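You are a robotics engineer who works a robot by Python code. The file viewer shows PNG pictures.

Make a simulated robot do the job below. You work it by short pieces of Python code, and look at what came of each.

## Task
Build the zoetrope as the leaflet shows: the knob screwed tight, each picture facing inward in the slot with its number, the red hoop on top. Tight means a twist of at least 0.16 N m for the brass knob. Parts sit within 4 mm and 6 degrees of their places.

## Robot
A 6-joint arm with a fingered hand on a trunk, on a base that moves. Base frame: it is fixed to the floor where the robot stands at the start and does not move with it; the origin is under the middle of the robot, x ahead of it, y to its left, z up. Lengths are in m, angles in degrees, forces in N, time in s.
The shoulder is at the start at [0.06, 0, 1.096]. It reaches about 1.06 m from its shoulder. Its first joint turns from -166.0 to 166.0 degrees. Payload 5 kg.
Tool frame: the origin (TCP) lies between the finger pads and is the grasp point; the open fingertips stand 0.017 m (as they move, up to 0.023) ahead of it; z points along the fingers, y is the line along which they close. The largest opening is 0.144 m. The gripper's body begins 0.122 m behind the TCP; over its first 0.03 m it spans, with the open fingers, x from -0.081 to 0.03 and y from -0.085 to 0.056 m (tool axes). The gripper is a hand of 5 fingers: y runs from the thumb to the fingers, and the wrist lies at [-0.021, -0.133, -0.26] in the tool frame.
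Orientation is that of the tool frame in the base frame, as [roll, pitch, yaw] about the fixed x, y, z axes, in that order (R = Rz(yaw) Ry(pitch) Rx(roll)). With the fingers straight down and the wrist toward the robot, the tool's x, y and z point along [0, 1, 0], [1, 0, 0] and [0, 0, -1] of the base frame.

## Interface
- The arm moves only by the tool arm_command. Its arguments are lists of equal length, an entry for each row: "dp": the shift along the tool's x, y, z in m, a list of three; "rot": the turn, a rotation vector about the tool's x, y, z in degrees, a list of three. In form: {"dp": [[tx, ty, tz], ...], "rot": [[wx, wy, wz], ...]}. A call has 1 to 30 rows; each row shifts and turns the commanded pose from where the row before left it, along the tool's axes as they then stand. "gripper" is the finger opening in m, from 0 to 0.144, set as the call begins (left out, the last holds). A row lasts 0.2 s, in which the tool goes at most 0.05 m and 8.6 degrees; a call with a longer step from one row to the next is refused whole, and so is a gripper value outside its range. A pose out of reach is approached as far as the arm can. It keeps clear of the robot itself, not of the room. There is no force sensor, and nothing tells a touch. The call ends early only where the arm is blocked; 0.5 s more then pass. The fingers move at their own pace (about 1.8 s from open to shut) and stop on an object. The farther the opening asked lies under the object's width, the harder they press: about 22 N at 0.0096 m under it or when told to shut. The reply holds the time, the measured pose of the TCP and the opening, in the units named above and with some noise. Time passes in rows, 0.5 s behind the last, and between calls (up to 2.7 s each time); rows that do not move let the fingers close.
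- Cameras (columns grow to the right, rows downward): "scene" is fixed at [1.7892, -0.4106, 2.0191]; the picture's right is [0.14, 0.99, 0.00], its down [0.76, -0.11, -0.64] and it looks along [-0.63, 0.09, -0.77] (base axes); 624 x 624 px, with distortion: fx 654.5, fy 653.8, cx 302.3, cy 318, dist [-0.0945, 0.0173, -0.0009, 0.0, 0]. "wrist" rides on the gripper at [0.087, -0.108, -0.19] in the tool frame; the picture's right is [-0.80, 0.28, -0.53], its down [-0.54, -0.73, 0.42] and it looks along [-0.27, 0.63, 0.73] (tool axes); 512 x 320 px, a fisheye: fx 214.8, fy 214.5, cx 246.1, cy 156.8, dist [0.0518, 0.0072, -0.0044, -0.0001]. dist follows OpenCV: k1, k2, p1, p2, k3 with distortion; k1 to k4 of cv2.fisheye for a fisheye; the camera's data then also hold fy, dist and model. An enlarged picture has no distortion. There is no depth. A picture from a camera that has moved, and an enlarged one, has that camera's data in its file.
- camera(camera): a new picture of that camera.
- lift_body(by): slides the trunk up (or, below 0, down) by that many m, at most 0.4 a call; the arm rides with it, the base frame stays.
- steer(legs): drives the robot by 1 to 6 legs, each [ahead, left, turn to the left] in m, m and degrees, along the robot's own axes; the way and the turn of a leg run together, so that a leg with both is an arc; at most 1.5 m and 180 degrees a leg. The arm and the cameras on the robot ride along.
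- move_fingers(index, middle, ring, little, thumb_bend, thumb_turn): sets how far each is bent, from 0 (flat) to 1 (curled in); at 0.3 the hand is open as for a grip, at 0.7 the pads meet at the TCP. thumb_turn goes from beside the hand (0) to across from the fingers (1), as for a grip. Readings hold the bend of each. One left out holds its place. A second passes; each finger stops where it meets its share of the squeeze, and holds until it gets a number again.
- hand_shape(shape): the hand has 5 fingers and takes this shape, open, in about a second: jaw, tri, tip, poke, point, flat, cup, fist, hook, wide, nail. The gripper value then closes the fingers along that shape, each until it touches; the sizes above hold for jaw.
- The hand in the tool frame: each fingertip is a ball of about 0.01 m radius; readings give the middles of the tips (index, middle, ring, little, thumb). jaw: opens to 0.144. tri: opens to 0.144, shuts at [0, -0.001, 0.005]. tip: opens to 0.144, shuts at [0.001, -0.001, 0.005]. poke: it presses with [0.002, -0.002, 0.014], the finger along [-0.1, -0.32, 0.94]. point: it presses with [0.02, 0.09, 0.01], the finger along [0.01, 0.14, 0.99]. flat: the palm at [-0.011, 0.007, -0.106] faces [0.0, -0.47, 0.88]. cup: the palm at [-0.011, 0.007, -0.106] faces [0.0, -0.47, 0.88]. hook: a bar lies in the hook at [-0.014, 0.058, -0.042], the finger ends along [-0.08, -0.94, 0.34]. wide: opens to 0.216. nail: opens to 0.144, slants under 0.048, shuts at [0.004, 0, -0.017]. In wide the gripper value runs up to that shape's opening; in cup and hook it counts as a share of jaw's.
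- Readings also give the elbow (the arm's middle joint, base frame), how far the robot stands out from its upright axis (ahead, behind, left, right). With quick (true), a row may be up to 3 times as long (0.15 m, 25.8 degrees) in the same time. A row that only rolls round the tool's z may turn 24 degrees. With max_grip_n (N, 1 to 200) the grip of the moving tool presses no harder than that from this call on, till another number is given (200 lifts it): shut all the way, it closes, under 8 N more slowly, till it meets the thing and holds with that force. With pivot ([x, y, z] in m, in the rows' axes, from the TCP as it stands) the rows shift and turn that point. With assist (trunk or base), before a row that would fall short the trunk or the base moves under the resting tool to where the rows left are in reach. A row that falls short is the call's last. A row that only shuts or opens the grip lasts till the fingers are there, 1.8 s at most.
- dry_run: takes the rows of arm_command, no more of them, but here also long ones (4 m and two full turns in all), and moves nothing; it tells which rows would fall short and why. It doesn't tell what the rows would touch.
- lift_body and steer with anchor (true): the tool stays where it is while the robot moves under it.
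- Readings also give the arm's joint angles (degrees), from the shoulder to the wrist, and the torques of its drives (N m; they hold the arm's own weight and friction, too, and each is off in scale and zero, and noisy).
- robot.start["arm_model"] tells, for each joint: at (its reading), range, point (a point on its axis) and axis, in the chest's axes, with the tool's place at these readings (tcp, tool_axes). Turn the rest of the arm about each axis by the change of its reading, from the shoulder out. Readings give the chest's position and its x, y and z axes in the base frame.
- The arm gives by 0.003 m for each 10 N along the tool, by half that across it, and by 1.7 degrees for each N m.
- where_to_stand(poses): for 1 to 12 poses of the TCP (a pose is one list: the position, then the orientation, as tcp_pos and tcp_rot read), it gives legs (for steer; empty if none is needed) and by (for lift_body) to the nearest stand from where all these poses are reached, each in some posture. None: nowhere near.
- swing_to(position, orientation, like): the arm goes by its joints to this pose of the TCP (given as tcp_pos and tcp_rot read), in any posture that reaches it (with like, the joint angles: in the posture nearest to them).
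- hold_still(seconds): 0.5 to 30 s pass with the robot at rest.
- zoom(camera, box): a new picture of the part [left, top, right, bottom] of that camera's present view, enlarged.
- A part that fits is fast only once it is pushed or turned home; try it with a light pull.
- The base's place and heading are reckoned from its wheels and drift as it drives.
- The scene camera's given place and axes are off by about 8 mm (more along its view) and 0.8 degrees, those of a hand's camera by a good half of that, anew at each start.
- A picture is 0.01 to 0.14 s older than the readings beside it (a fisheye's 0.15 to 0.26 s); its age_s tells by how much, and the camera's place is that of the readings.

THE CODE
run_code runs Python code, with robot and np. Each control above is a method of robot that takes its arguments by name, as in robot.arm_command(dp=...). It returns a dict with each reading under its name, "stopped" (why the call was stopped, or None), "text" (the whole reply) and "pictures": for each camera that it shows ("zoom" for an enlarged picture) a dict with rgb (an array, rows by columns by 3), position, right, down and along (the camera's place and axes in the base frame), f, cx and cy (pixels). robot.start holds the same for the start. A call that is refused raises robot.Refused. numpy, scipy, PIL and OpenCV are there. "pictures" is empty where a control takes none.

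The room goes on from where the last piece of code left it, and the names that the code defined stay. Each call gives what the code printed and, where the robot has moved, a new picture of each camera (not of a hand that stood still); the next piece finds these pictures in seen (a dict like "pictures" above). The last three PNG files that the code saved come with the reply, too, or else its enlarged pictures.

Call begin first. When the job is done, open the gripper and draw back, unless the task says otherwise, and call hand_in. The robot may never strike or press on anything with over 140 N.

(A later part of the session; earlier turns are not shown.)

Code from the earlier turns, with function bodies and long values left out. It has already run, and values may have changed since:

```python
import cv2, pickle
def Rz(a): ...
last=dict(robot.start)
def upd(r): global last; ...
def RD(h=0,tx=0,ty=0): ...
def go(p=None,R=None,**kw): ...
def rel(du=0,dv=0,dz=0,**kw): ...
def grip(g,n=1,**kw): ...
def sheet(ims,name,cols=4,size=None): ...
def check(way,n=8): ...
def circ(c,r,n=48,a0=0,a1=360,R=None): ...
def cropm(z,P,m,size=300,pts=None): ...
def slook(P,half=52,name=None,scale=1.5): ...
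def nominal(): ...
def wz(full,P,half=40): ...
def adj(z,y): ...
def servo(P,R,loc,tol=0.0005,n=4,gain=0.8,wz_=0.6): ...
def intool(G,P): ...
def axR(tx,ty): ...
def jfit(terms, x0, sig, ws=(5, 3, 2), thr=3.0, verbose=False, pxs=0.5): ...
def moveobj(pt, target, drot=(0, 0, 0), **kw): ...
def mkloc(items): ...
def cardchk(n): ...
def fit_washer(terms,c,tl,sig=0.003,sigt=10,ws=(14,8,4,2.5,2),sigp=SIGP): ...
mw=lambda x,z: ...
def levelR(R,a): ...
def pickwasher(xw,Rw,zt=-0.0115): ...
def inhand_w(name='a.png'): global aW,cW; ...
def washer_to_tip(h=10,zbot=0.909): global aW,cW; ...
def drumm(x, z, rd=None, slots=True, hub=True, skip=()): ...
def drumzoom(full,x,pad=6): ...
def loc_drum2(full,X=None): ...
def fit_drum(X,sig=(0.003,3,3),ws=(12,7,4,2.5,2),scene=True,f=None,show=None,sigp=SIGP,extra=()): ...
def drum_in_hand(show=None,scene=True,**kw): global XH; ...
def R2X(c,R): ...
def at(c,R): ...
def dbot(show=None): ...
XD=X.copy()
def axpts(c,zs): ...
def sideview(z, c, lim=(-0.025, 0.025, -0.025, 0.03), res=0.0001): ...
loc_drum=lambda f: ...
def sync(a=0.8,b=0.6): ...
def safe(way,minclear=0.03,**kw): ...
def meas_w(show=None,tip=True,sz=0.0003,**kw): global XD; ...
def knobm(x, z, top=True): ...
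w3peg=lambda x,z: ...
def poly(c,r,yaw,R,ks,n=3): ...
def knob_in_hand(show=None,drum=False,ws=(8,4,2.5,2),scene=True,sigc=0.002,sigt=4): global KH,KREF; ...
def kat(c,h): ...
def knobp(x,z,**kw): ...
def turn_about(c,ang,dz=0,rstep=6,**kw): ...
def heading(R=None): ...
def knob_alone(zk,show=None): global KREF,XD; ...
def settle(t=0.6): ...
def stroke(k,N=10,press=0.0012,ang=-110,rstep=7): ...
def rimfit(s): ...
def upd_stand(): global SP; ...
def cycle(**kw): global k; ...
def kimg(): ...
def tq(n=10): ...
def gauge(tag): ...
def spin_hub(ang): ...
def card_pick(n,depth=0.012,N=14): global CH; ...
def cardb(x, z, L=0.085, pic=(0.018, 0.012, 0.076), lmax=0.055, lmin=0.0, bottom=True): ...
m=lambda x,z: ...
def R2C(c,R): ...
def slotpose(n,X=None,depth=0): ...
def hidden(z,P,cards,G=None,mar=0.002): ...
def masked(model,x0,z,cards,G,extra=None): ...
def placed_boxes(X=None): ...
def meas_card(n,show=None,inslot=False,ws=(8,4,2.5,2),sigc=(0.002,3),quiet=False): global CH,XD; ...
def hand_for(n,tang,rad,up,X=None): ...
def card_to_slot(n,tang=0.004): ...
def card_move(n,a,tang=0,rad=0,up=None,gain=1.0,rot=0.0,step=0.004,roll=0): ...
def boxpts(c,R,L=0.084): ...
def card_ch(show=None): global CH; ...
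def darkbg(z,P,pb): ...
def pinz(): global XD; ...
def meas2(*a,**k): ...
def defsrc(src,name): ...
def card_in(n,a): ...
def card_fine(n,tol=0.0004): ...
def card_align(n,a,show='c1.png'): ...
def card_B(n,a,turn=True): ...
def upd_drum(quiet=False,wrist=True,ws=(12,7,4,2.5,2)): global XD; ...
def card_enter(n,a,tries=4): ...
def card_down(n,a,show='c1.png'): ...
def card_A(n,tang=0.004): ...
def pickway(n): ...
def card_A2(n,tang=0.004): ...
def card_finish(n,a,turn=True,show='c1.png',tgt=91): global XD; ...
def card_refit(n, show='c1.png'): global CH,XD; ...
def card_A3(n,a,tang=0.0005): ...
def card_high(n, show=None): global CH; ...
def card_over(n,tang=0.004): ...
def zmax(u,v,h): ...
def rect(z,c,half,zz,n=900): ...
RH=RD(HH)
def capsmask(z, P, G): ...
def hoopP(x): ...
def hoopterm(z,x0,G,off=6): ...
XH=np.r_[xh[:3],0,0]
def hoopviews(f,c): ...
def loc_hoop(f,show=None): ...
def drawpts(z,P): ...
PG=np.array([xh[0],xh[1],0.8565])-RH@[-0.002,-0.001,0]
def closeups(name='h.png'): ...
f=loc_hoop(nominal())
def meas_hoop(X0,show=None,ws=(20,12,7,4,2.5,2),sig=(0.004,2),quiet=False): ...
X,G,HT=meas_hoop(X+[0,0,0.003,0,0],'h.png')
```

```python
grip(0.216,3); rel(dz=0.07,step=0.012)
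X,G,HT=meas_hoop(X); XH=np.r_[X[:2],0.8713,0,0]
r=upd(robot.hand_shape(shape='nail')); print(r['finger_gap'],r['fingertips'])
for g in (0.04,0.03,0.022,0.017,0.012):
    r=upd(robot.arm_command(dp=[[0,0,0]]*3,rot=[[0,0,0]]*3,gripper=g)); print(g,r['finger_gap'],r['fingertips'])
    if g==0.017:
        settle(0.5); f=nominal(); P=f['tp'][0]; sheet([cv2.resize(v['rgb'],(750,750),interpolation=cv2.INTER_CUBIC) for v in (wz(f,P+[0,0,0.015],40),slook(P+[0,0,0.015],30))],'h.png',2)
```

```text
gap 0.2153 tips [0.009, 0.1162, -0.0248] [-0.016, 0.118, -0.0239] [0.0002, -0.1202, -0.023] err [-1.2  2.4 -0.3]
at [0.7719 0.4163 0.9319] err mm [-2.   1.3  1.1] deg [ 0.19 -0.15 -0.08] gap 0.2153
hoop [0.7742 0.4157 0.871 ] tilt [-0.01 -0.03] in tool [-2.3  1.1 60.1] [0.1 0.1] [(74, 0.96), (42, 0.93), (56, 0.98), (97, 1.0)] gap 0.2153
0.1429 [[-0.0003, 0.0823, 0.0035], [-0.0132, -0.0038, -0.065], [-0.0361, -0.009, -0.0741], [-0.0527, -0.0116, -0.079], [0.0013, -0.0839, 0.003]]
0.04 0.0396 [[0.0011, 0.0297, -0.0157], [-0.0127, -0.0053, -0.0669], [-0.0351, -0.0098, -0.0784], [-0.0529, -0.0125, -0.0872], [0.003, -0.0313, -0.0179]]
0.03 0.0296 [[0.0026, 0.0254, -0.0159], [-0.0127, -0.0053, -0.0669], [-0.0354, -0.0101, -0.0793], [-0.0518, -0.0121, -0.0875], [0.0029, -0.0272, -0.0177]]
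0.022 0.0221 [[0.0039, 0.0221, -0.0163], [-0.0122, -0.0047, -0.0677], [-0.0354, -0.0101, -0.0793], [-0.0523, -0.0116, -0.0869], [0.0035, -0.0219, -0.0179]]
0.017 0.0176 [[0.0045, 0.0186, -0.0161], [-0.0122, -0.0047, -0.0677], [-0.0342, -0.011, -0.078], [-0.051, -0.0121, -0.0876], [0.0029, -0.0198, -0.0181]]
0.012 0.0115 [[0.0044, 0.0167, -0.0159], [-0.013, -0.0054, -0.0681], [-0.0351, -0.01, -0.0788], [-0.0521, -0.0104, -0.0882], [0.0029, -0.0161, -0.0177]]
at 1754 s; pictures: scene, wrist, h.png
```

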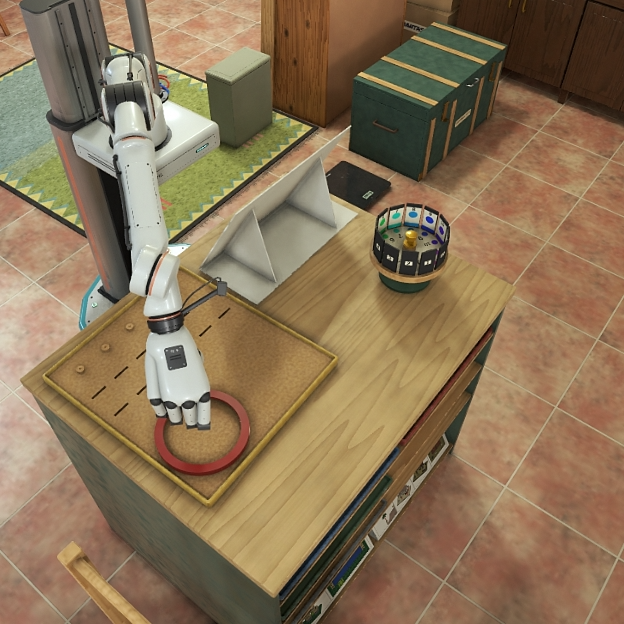

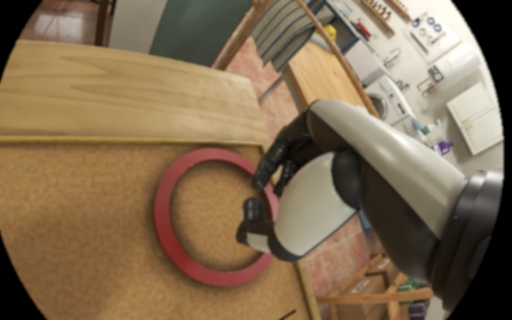

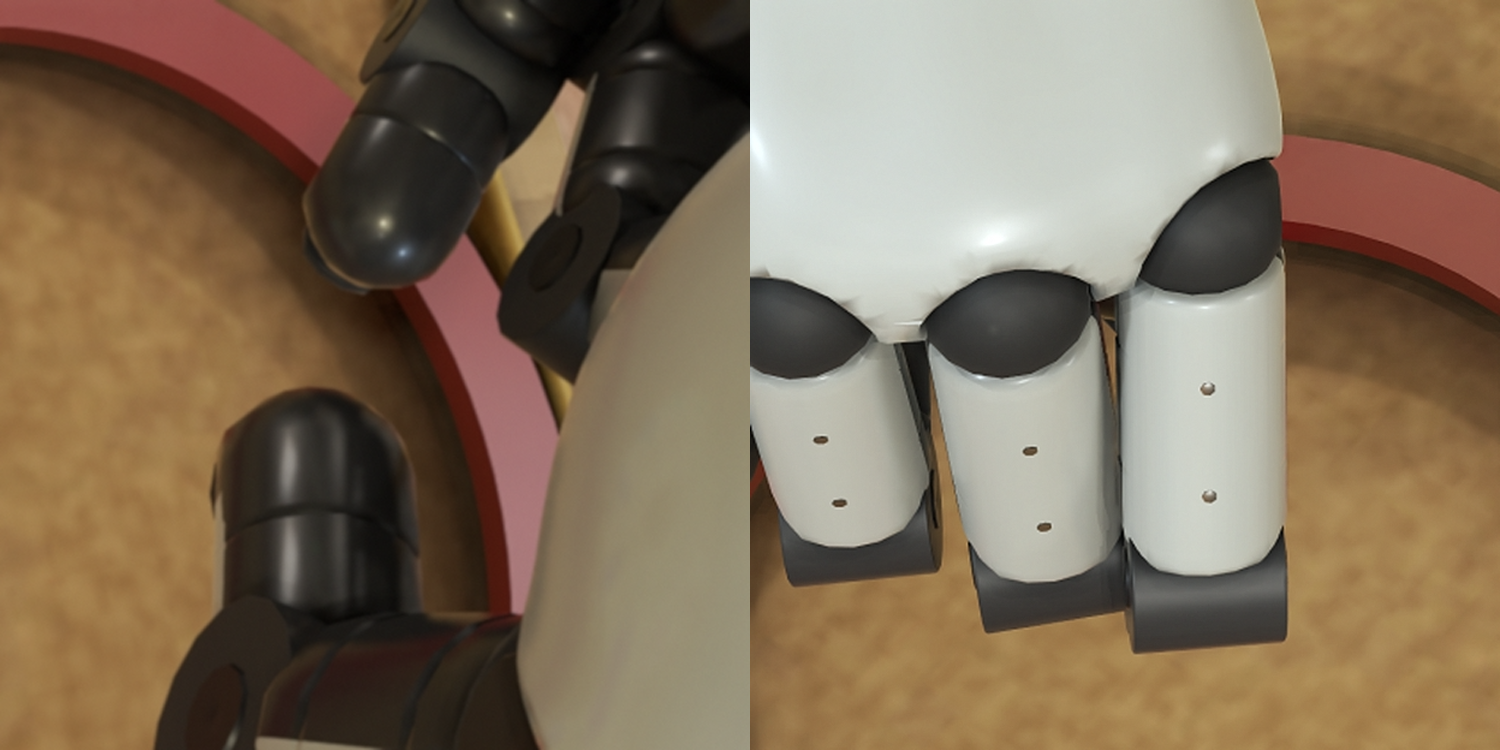

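```python
def capsmask(z,P,G):
    S=[]
    segs=[((0.003,-0.02,-0.018),(0.003,-0.045,-0.033),0.014),((0.003,-0.045,-0.033),(0.003,-0.045,-0.08),0.018),((0.003,-0.045,-0.08),(0.0,-0.05,-0.15),0.033),((-0.02,0.0,-0.13),(-0.02,-0.08,-0.2),0.06),
          ((0.004,0.019,-0.016),(0.008,0.05,-0.045),0.014),((0.008,0.05,-0.045),(0.014,0.045,-0.115),0.016),((-0.015,0.03,-0.05),(-0.017,0.045,-0.115),0.017),((-0.015,0.03,-0.05),(-0.013,-0.005,-0.06),0.016),((-0.04,0.025,-0.055),(-0.04,0.035,-0.12),0.018),((-0.04,0.025,-0.055),(-0.036,-0.01,-0.07),0.016),((-0.065,0.012,-0.068),(-0.06,0.01,-0.13),0.02),((-0.02,0.02,-0.12),(-0.02,-0.03,-0.17),0.045)]
    for a,b,r in segs:
        for s_ in np.linspace(0,1,6): S.append(np.r_[G[0]+G[1]@(np.array(a)*(1-s_)+np.array(b)*s_),r])
    S=np.array(S); o=z['position']; D=P-o; Ln=np.linalg.norm(D,axis=1); Dn=D/Ln[:,None]; t=Dn@(S[:,:3]-o).T
    d2=((S[:,:3]-o)**2).sum(1)[None]-t**2; return ((d2<S[:,3]**2)&(t<Ln[:,None]+0.005)).any(1)
def hoopviews(f,c):
    G=f['tp']; return [wz(f,np.array(c)+G[1]@np.array(d),h) for d,h in (([0.035,-0.05,0],52),([0.02,0.04,0],52))]
HH=-28; RH=RD(HH,-2.5,0); yd=Rz(HH)@[0,1,0]; PINCH=np.array([0.0037,-0.0005,-0.017])
PG=np.r_[XH[:2],0.8564+0.0112]-0.0875*yd-RH@PINCH; print(PG)
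safe([(PG+[0,0,0.07],RH),(PG+[0,0,0.028],RH)],step=0.02,gripper=0.034)
f=servo(PG+[0,0,0.028],RH,lambda f:loc_hoop(f,'h.png'),tol=0.001,n=3); print(last['fingertips'],last['joint torques'])
```

```text
[0.737  0.3378 0.8506]
at [0.7367 0.339  0.8791] err mm [-0.2  1.2  0.5] deg [-0.41 -0.12 -0.5 ] gap 0.0313
   q [(68, 1.0), (68, 1.0)]
  servo e [ 0.66 -0.84 -0.83] [-0.21 -0.29 -0.53]
   q [(70, 0.99), (69, 1.0)]
  servo e [-0.09 -0.38  0.28] [-0.24 -0.27 -0.49]
[[0.0028, 0.0266, -0.0154], [-0.0132, -0.0059, -0.0676], [-0.0351, -0.01, -0.0788], [-0.0521, -0.0104, -0.0882], [0.0033, -0.029, -0.0177]] [-0.21, -31.35, -0.03, -11.74, 0.29, -1.51, 0.09]
at 1757 s; pictures: scene, wrist, h.png
```

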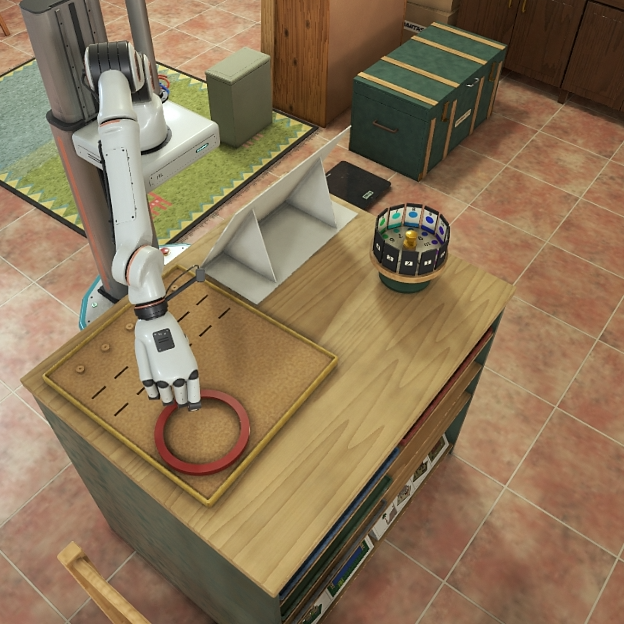

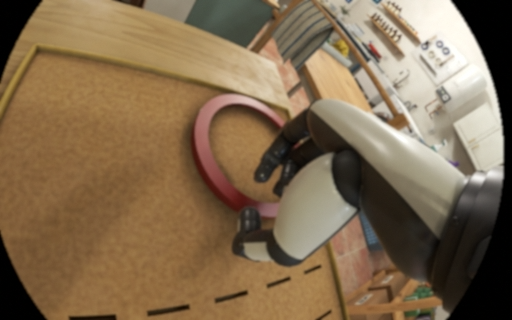

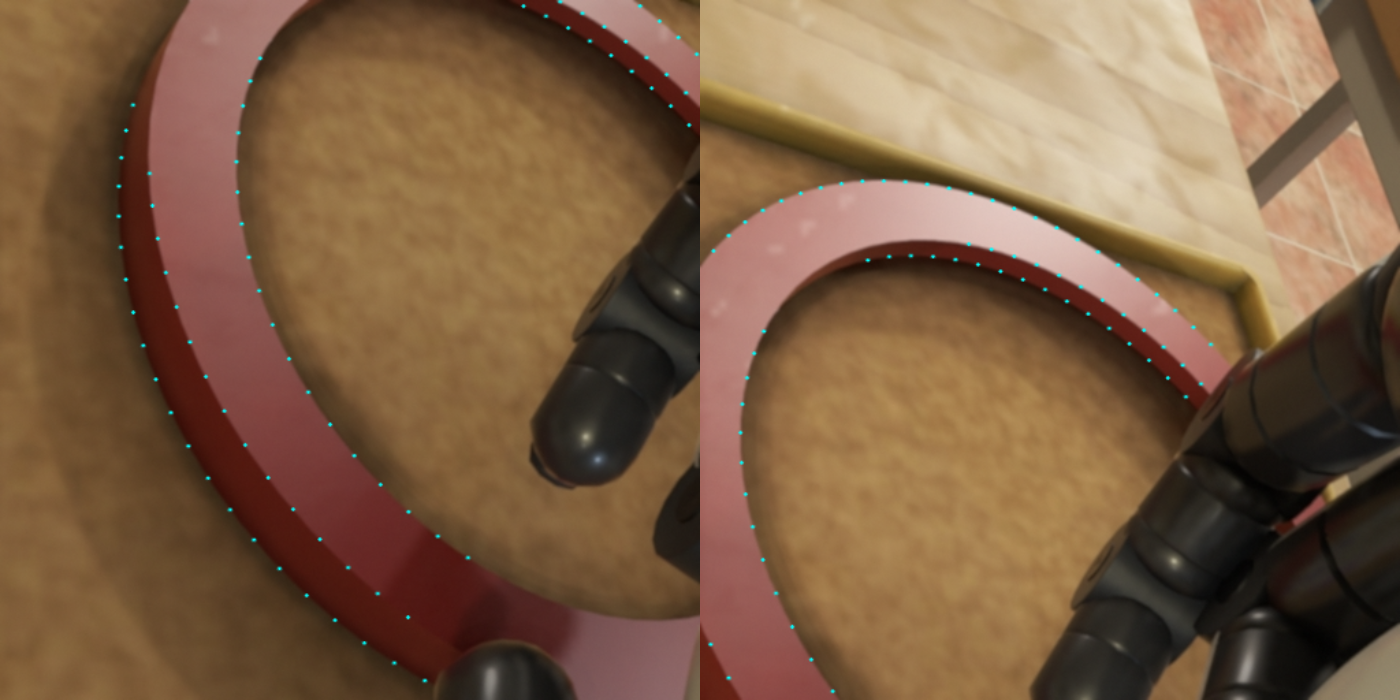

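```python
rel(dz=-0.024,step=0.004); f=servo(PG+[0,0,0.004],RH,loc_hoop,tol=0.0007,n=3); print(last['joint torques'])
for i in range(3):
    rel(dz=-0.0015,step=0.001,quiet=True); settle(0.5); f=loc_hoop(nominal()); print((f['tp'][0]-PG)*1000,last['joint torques'],last['fingertips'][0],last['fingertips'][4])
def closeups(name='h.png'):
    f=nominal(); G=f['tp']; P=G[0]+G[1]@PINCH
    sheet([cv2.resize(v['rgb'],(750,750),interpolation=cv2.INTER_CUBIC) for v in (wz(f,P,36),slook(P,22))],name,2)
closeups()
```

```text
at [0.7352 0.3387 0.8544] err mm [-2.1  0.6  0.1] deg [-0.07 -0.1  -0.3 ] gap 0.0313
   q [(72, 0.99), (68, 0.97)]
  servo e [ 1.43 -0.17  0.15] [-0.22 -0.28 -0.55]
   q [(71, 0.99), (68, 1.0)]
  servo e [ 1.1  -0.15  0.14] [-0.23 -0.29 -0.55]
   q [(68, 1.0), (68, 1.0)]
  servo e [-1.19 -0.7   0.31] [-0.31 -0.29 -0.54]
[0.06, -32.05, 0.03, -11.6, 0.35, -1.48, 0.04]
   q [(70, 0.99), (67, 1.0)]
[ 1.3206 -0.1646  2.9998] [-0.28, -31.4, -0.42, -11.79, 0.21, -1.34, 0.1] [0.0028, 0.0266, -0.0154] [0.0033, -0.029, -0.0177]
   q [(70, 0.99), (68, 1.0)]
[ 0.3846 -0.7506  1.9743] [0.5, -31.65, 0.09, -11.36, 0.23, -1.36, 0.01] [0.0028, 0.0266, -0.0154] [0.0033, -0.029, -0.0177]
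   q [(70, 1.0), (69, 1.0)]
[ 1.3338 -0.6378  0.4429] [0.03, -31.83, -0.26, -12.15, 0.35, -1.54, 0.06] [0.0028, 0.0266, -0.0154] [0.0036, -0.0298, -0.0181]
at 1764 s; pictures: scene, wrist, h.png
```

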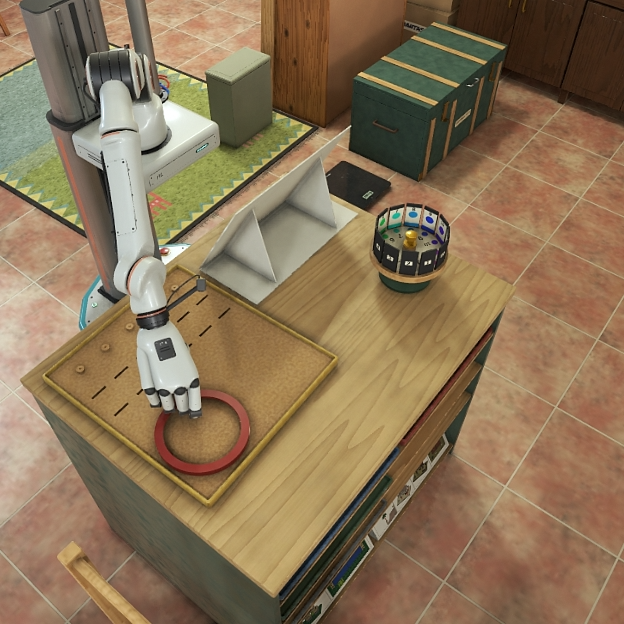

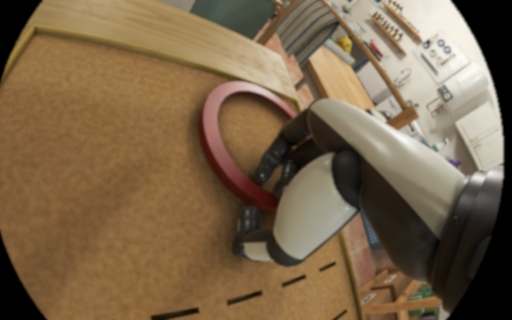

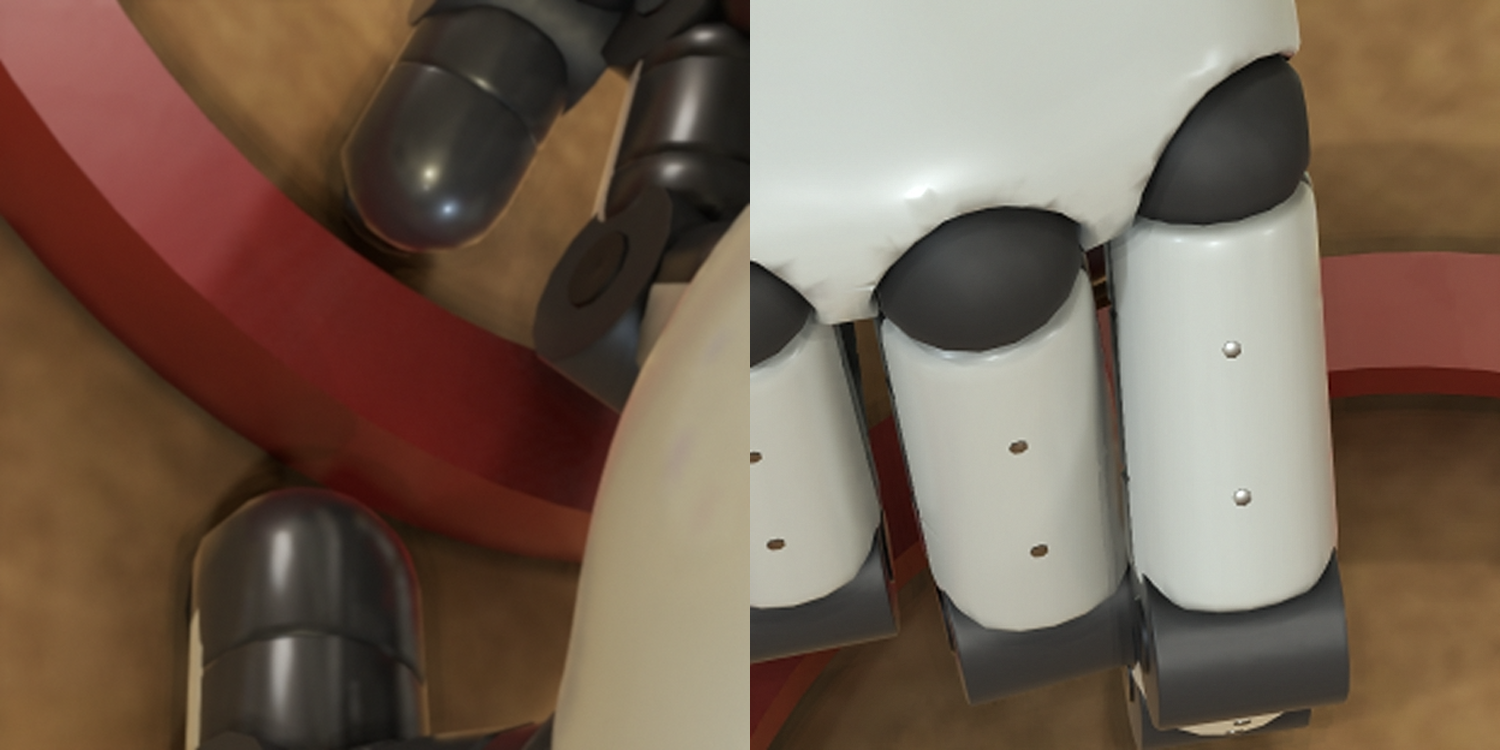

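```python
rel(dz=-0.001,step=0.001,quiet=True)
r=grip(0.0,8,max_grip_n=20); print(r['joint torques'])
X,G,HT=meas_hoop(XH)
rel(dz=0.008,step=0.001); print(last['joint torques'],last['fingertips'])
X,G,HT=meas_hoop(X+[0,0,0.003,0,0],'h2.png'); closeups()
```

```text
gap 0.01 tips [0.0042, 0.0133, -0.0159] [-0.0119, -0.0033, -0.0827] [0.0041, -0.0183, -0.0178] err [-1.2 -0.2  0.4]
[0.3, -30.44, 0.42, -11.07, 0.31, -1.37, 0.06]
hoop [0.7717 0.4153 0.8724] tilt [ 0.59 -0.46] in tool [  7.9  85.  -19.4] [-0.4  1.5] [(69, 0.96), (68, 0.99), (140, 0.99)] gap 0.01
at [0.74   0.3394 0.8566] err mm [ 0.7  1.5 -0.5] deg [0.11 0.26 0.3 ] gap 0.0096
[-0.2, -31.72, 0.23, -11.48, 0.46, -1.36, 0.06] [[0.0042, 0.0133, -0.0159], [-0.0119, -0.0033, -0.0827], [-0.036, -0.0053, -0.0931], [-0.0516, -0.0083, -0.0992], [0.0041, -0.0183, -0.0178]]
hoop [0.7717 0.4155 0.8789] tilt [ 1.52 -0.34] in tool [  7.7  83.7 -16. ] [-0.2  1. ] [(17, 0.76), (20, 0.75), (142, 1.0)] gap 0.0096
at 1771 s; pictures: scene, wrist, h2.png, h.png
```

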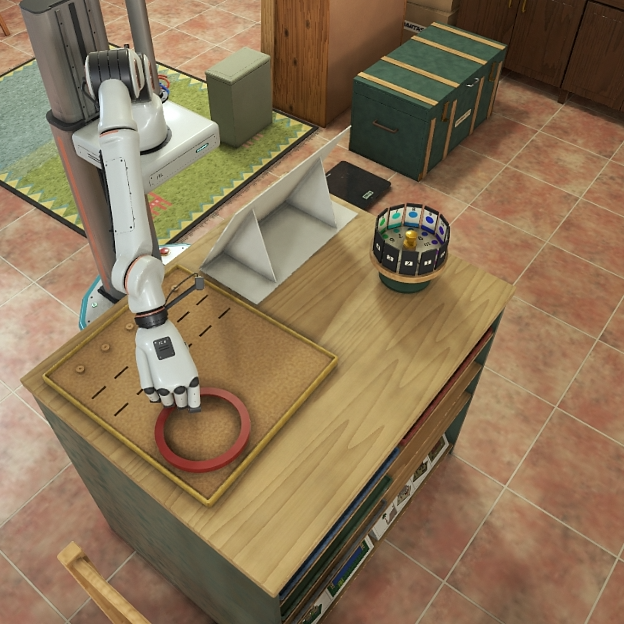

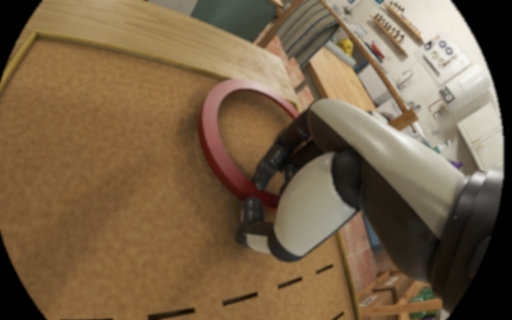

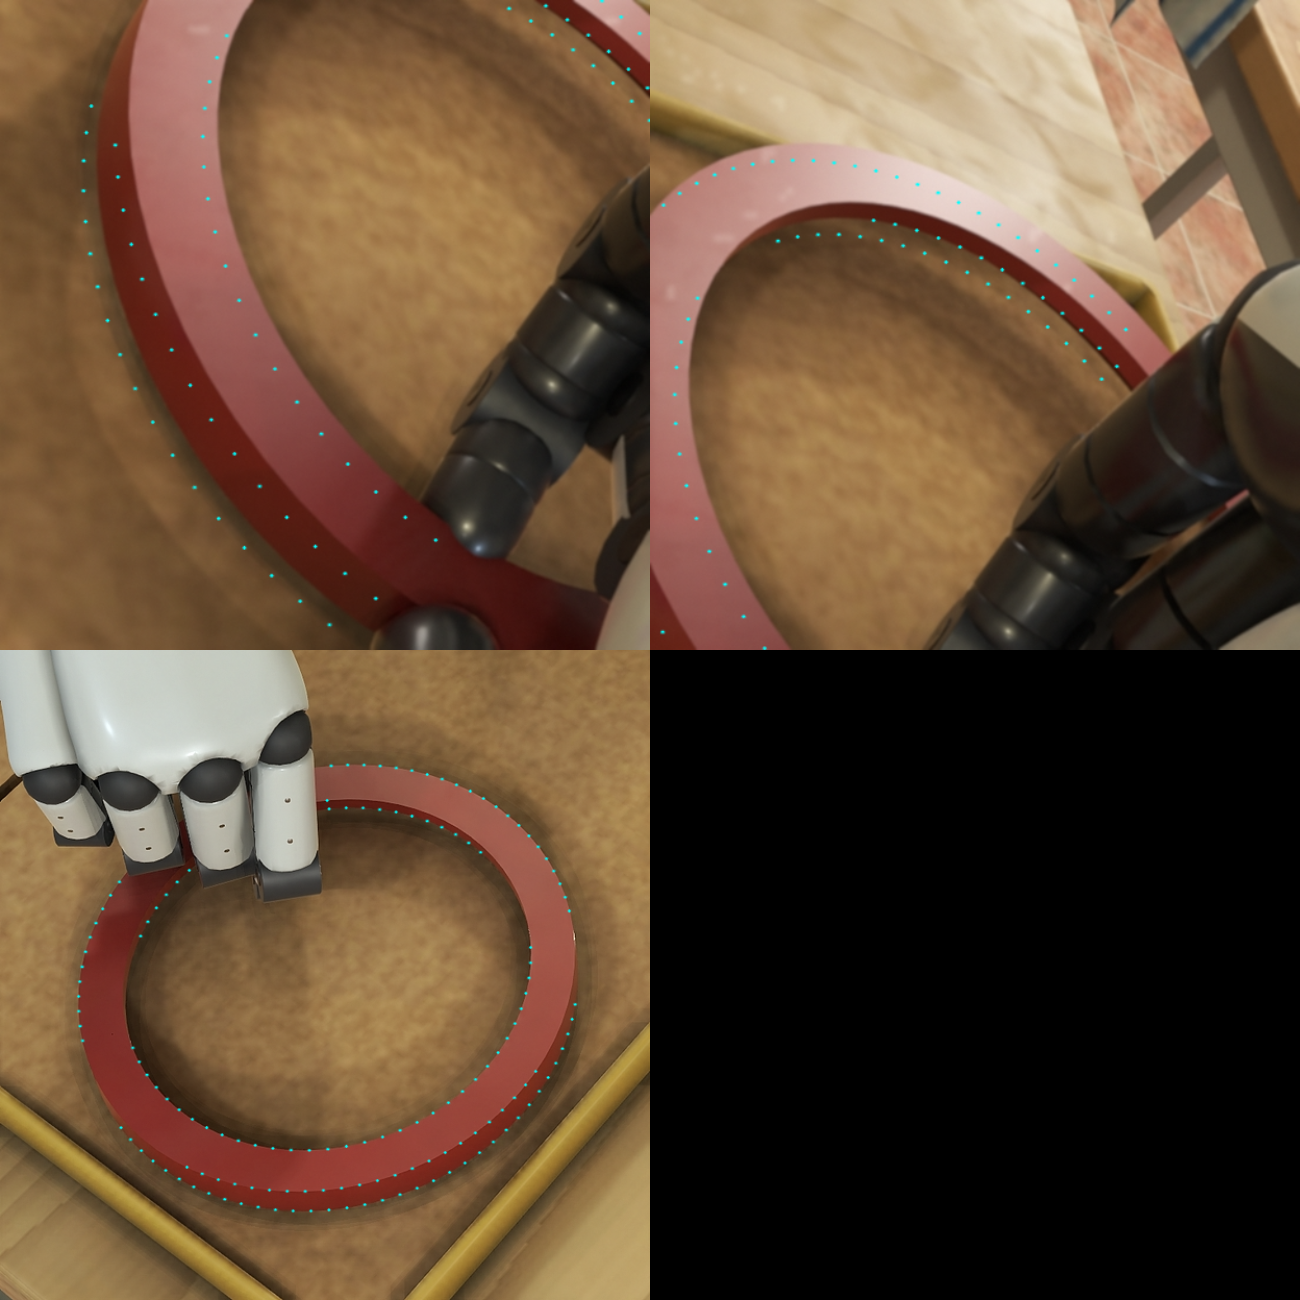

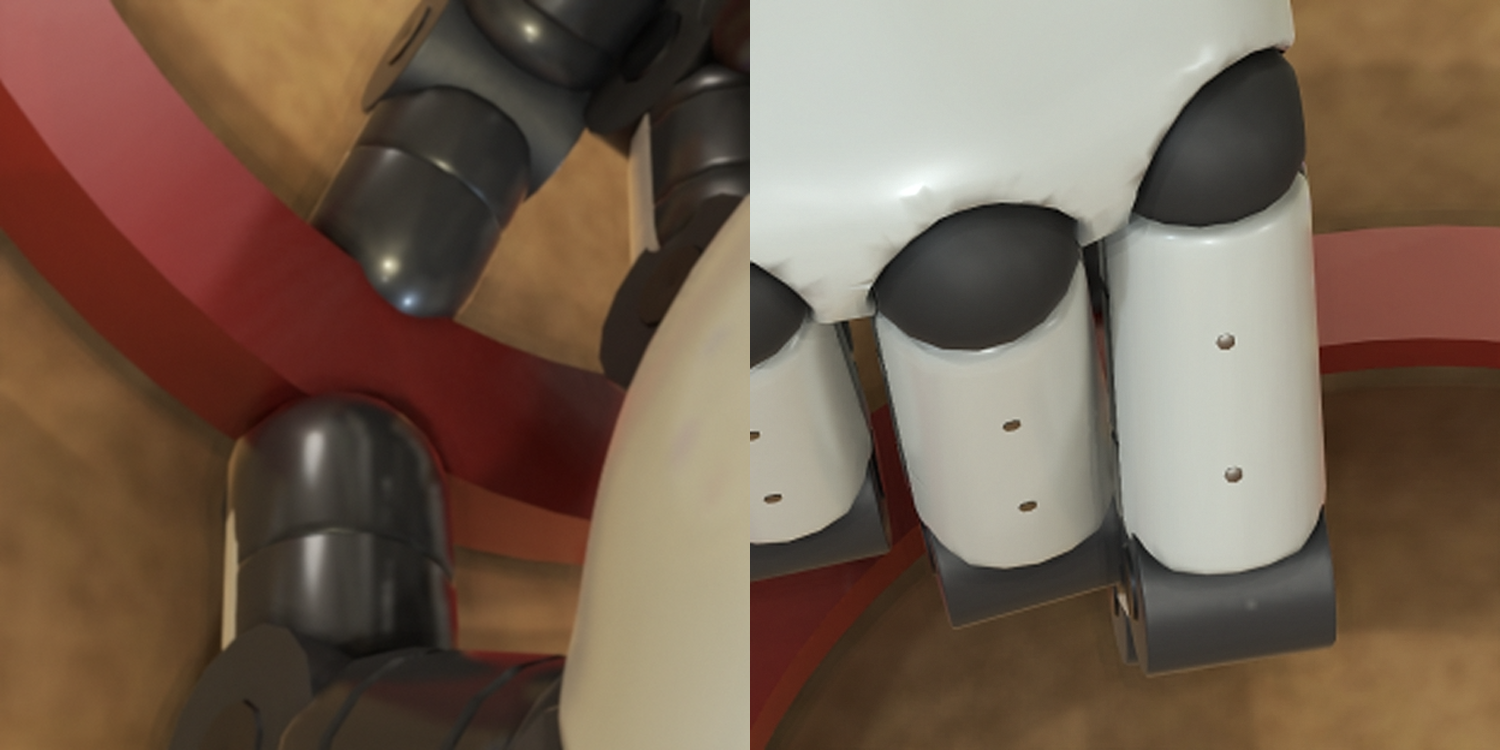

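```python
def meas_hoop(HT0,show=None,ws=(12,7,4,2.5,2),quiet=False,scene=True):
    settle(0.5); f=nominal(); G=f['tp']; c=G[0]+G[1]@HT0[0]; nz=G[1]@HT0[1]
    X0=np.r_[c,np.degrees(-np.arcsin(nz[1])),np.degrees(np.arcsin(nz[0]))]
    V=hoopviews(f,X0[:3])+([slook(X0[:3],62)] if scene else []); x=np.r_[np.zeros(6),X0]
    for w in (ws[:2],ws[2:]):
        T_=[hoopterm(v,x[6:],G) for v in V]
        x,q=jfit(T_,np.r_[np.zeros(6),x[6:]],[0.0007]*3+[np.radians(0.1)]*3+[0.003]*3+[2]*2,ws=w,thr=4)
    G=adj(f,x[:6])['tp']; X=x[6:]; HT=(intool(G,X[:3]),G[1].T@axR(X[3],X[4])[:,2])
    if not quiet: print('hoop',X[:3].round(4),'tilt',X[3:].round(2),'in tool',(HT[0]*1000).round(1),(HT[1]*57.3).round(1)[:2],q,'gap',last['finger_gap'])
    if show: sheet([cv2.resize(drawpts(adj(v,x[:6]) if 'tp' in v else v,m(x,v)[0]),(600,600)) for v,m in T_],show,3)
    return X,G,HT
print(axR(1,0)[:,2],axR(0,1)[:,2])
HT=(np.array([0.0065,0.085,-0.0198]),np.array([-0.004,0.015,-1.0]))
X,G,HT=meas_hoop(HT); X,G,HT=meas_hoop(HT)
settle(10); X,G,HT=meas_hoop(HT)
rel(dz=0.012,step=0.006); settle(8); X,G,HT=meas_hoop(HT,'h.png'); print(last['fingertips'])
```

```text
[ 0.     -0.0175  0.9998] [0.0175 0.     0.9998]
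hoop [0.7722 0.4163 0.8805] tilt [ 1.71 -0.39] in tool [  7.3  85.  -20.4] [-0.5  0.7] [(66, 0.94), (67, 0.94), (142, 1.0)] gap 0.0096
hoop [0.7722 0.4163 0.8805] tilt [ 1.72 -0.4 ] in tool [  7.3  85.1 -20.4] [-0.5  0.7] [(66, 0.94), (68, 0.94), (142, 1.0)] gap 0.0096
hoop [0.774  0.4157 0.8786] tilt [1.1  0.74] in tool [  5.5  85.3 -18.6] [-1.2  1.7] [(69, 0.96), (65, 0.97), (140, 1.0)] gap 0.0092
at [0.7384 0.3404 0.8695] err mm [-1.   2.5  0.4] deg [0.2  0.21 0.2 ] gap 0.0091
hoop [0.7768 0.4144 0.8877] tilt [0.21 1.99] in tool [  1.   85.4 -15.2] [-1.9  3.1] [(71, 0.97), (69, 0.97), (140, 1.0)] gap 0.0089
[[0.0037, 0.0138, -0.0151], [-0.0125, -0.0028, -0.0838], [-0.036, -0.0053, -0.0931], [-0.0517, -0.008, -0.1003], [0.0044, -0.0197, -0.0185]]
at 1792 s; pictures: scene, wrist, h.png
```

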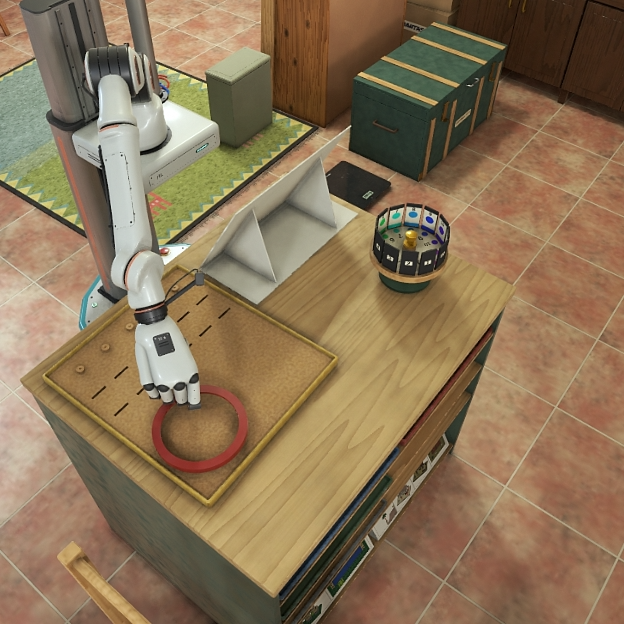

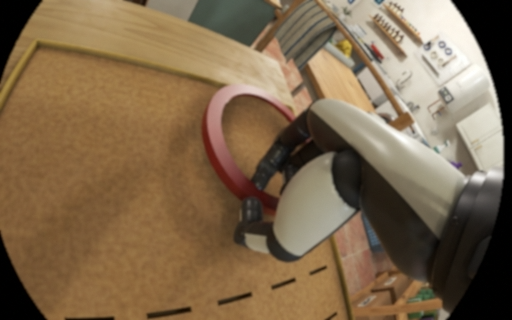

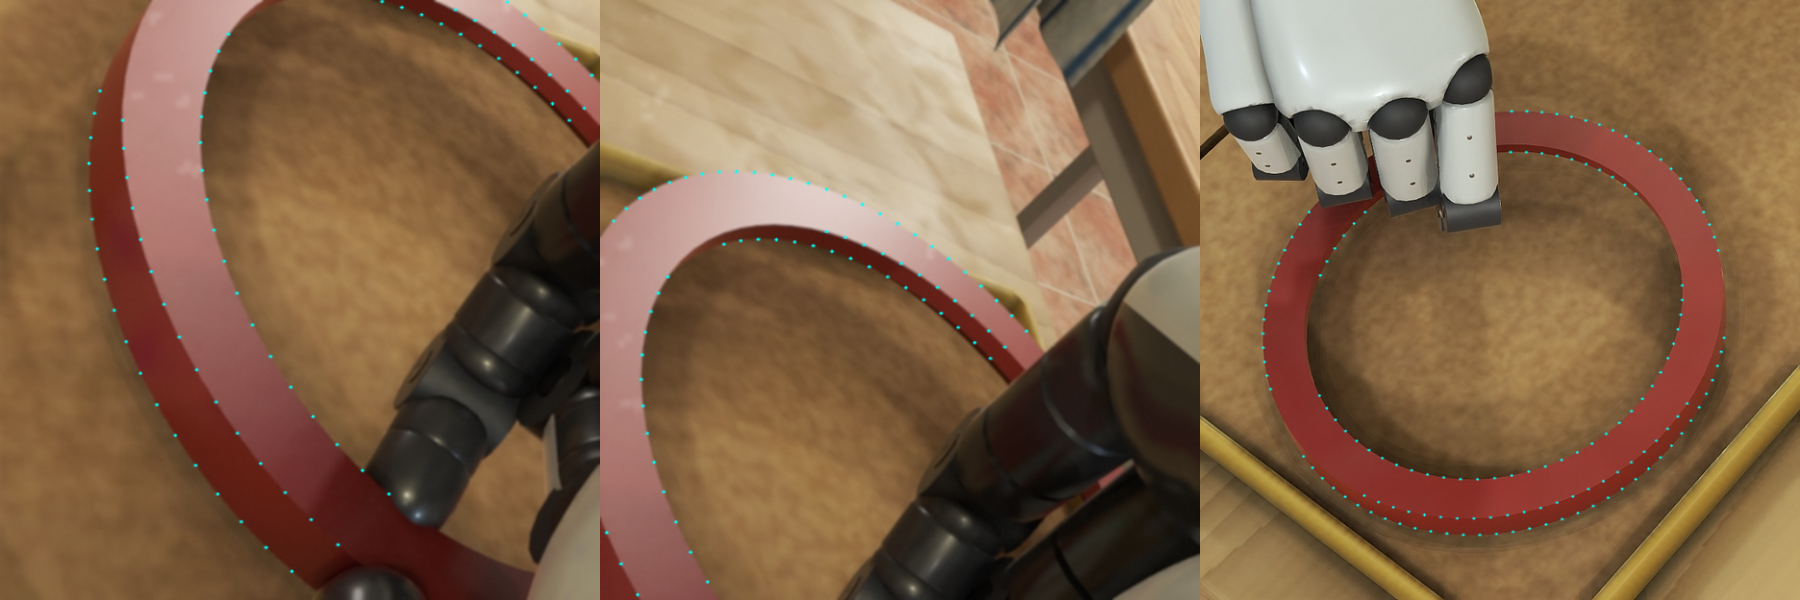

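```python
f=nominal(); G=f['tp']; c=G[0]+G[1]@HT[0]; e=c-f['position']; e[2]=0; e/=np.linalg.norm(e); Pf=c+0.085*e
z=wz(f,Pf,22); Xs=X.copy(); Gs=G
# set it down level
moveobj(X[:3],[0.772,0.412,0.8765],(-X[3],-X[4],0),step=0.004); rel(dz=-0.006,step=0.002); grip(0.032,4); rel(dz=0.028,step=0.007)
R_=axR(Xs[3],Xs[4]); pts=np.concatenate([Xs[:3]+circ([0,0,dz],r_,60)[0]@R_.T for r_,dz in ((0.079,0),(0.079,-0.006),(0.089,-0.015),(0.092,-0.015))])
im=cropm(z,Pf,0.035,900,None) if False else cv2.resize(z['rgb'],(900,900),interpolation=cv2.INTER_CUBIC)
im=(255*(im/255.)**0.6).astype(np.uint8)
sheet([im,cv2.resize(drawpts(z,pts),(900,900))],'h.png',2)
```

```text
at [0.7327 0.3364 0.8566] err mm [-2.5  1.1 -0.2] deg [ 0.12 -0.03  0.22] gap 0.009
at [0.7336 0.3354 0.8528] err mm [-1.6  0.   2. ] deg [0.17 0.06 0.22] gap 0.009
gap 0.0326 tips [0.0031, 0.0274, -0.0159] [-0.0117, -0.0052, -0.068] [0.0028, -0.0271, -0.0175] err [-1.5  0.4  1.7]
at [0.7332 0.3362 0.8792] err mm [-2.   0.9  0.4] deg [ 0.21 -0.08  0.22] gap 0.0326
at 1797 s; pictures: scene, wrist, h.png
```

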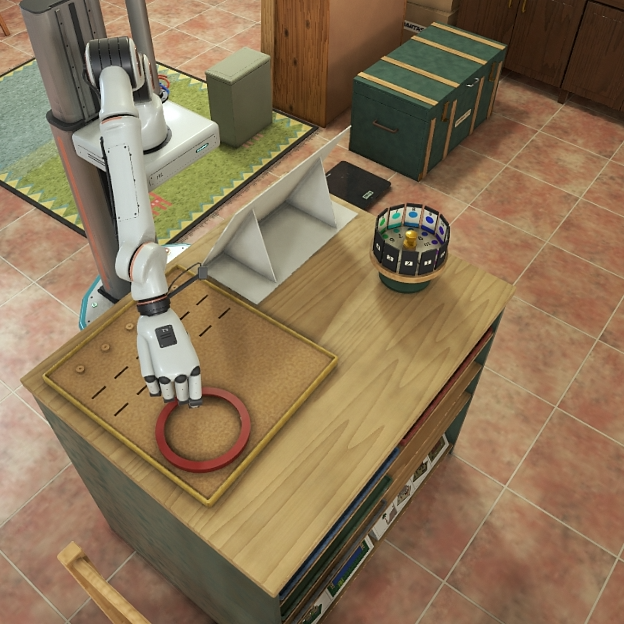

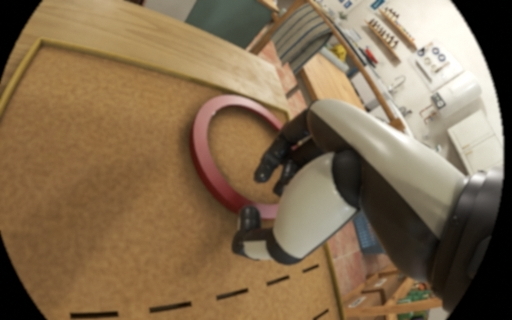

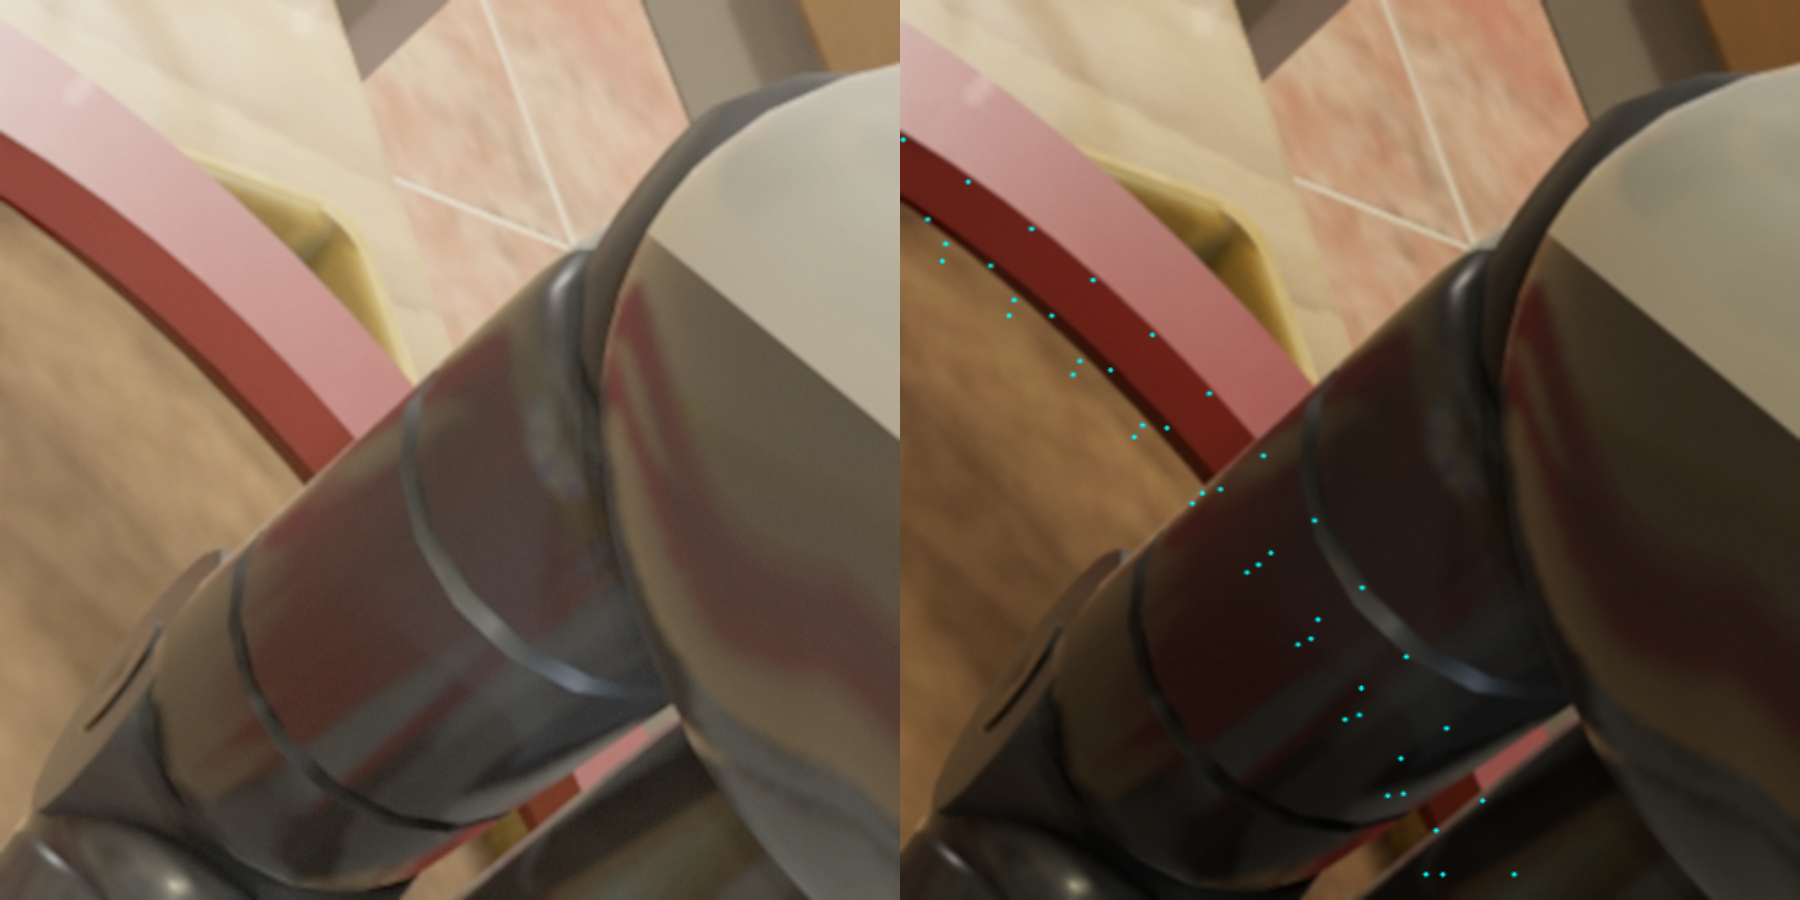

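```python
s=slook(XH[:3],68); G=nominal()['tp']
x,q=jfit([hoopterm(s,np.r_[0.771,0.412,0.8713,0,0],G)],np.r_[np.zeros(6),0.771,0.412,0.8713,0,0],[0]*6+[0.005]*2+[0]*3,ws=(20,12,7,4,2),thr=4); XH=x[6:]; print(XH,q)
upd_drum(wrist=False); pinz()
PG=np.r_[XH[:2],0.8564+0.0112]-0.0875*yd-RH@PINCH
HD=(XD[3]-30*4.5+90); print('heading at drum',HD)
RF=RD(HD,-1.5,0); HT=(np.array([0.0055,0.085,-0.020]),np.array([-0.006,0.018,-1.0]))
TOP=np.r_[XD[:2],1.0037]; PF=TOP-RF@HT[0]; print(PF)
carry=[(PG+[0,0,0.04],RH),([0.62,0.36,0.97],RD(-15,-2)),([0.42,0.40,1.035],RD(0,-2)),(PF+[0,0,0.048],RF)]
print(check(carry+[(PF,RF)]))
```

```text
[0.7687 0.4126 0.8713 0.     0.    ] [(145, 1.0)]
drum [  0.28  -0.54 -34.7 ] [59.59 -0.33 -0.17] [(103, 0.81)]
heading at drum 14.593170595600554
[0.155  0.4014 0.9815]
{'clear': np.float64(0.045), 'ikerr': np.float64(0.0), 'j5': 15, 'q': array([ -6.,  31.,  95.,  14.,  19., -29.])}
at 1798 s; pictures: scene, wrist, 4358_zoom.png, 4362_zoom.png
```

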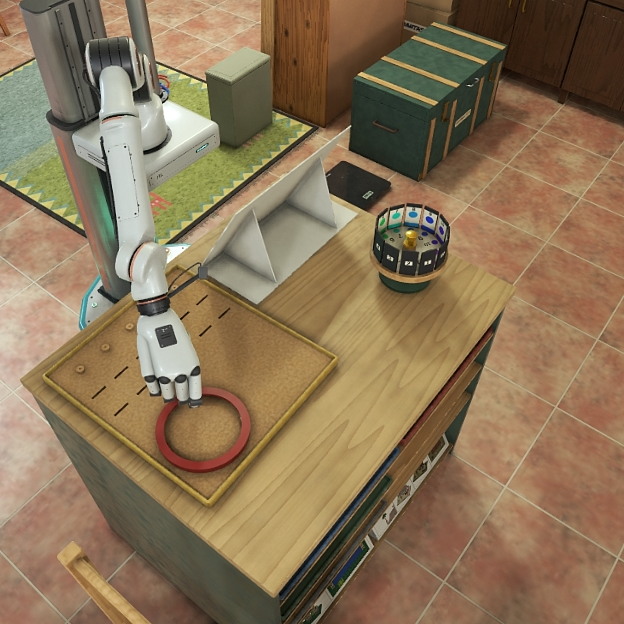

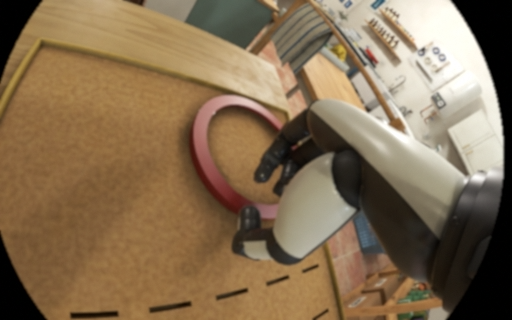

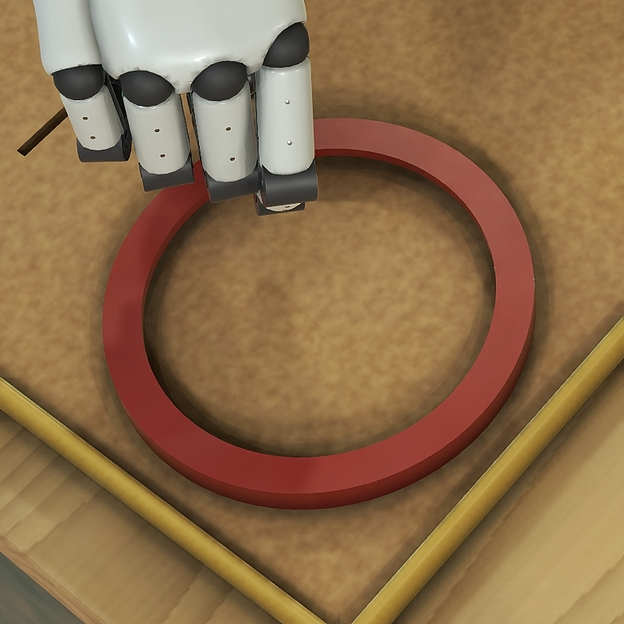

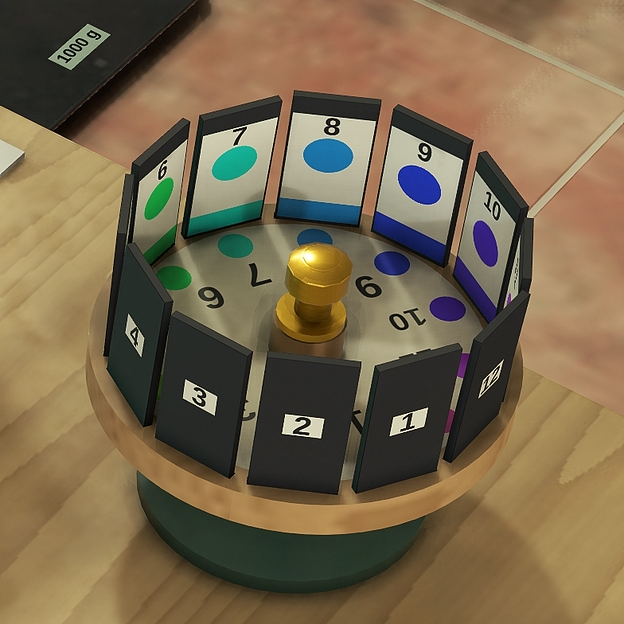

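```python
go(PG+[0,0,0.028],RH,step=0.005,quiet=True); sync()
servo(PG+[0,0,0.028],RH,loc_hoop,tol=0.001,n=2)
rel(dz=-0.024,step=0.004); f=servo(PG+[0,0,0.004],RH,loc_hoop,tol=0.0009,n=3)
rel(dz=-0.0052,step=0.001,quiet=True); settle(0.5); f=loc_hoop(nominal()); print((f['tp'][0]-PG)*1000)
if (f['tp'][0]-PG)[2]>0.0002: rel(dz=-0.001,step=0.001,quiet=True)
r=grip(0.0,5,max_grip_n=20); t0=r['time'] if 'time' in r else None
rel(dz=0.016,step=0.004,quiet=True)
X,G,HT=meas_hoop(HT,ws=(16,10,5,3,2))
zp=HT[0][2]-0.087*HT[1][1]; print('top at pinch',zp, last['fingertips'][0])
if X[2]>0.882 and zp<-0.019 and abs(HT[1][1])<0.06:
    PF=TOP-RF@HT[0]; carry[-1]=(PF+[0,0,0.048],RF)
    safe(carry,step=0.034,quiet=True)
    X,G,HT=meas_hoop(HT,'h.png',ws=(16,10,5,3,2))
    print('off',(X[:3]-TOP)*1000)
```

```text
q [(70, 1.0), (67, 1.0)]
  servo e [ 1.79  0.21 -1.34] [ 0.07  0.08 -0.12]
   q [(70, 0.99), (67, 1.0)]
  servo e [-0.3  -0.82  0.16] [ 0.09  0.09 -0.12]
at [0.732  0.3359 0.855 ] err mm [-0.2  0.4  0.8] deg [ 0.02  0.04 -0.  ] gap 0.0326
   q [(67, 0.99), (67, 1.0)]
  servo e [ 0.3  -1.27  1.05] [ 0.11  0.08 -0.09]
   q [(69, 0.99), (67, 1.0)]
  servo e [-0.26 -0.09 -0.15] [ 0.08  0.07 -0.11]
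   q [(67, 1.0), (67, 1.0)]
[-0.2656  0.2034  0.0902]
gap 0.0103 tips [0.0064, 0.0136, -0.0156] [-0.0117, -0.005, -0.074] [0.0031, -0.0182, -0.0182] err [-0.5  0.9  0.2]
hoop [0.761  0.4135 0.8889] tilt [ 1.63 -0.23] in tool [ 11.2  84.8 -19.9] [-0.6  0.9] [(69, 0.96), (64, 0.95), (143, 1.0)] gap 0.0092
top at pinch -0.021238699974235525 [0.0049, 0.0131, -0.0158]
hoop [0.1332 0.4831 1.0523] tilt [1.07 1.1 ] in tool [  4.9  85.7 -20.5] [-0.9 -0. ] [(58, 0.93), (68, 0.96), (157, 0.97)] gap 0.0092
off [ 4.7318  1.33   48.5899]
at 1814 s; pictures: scene, wrist, h.png
```

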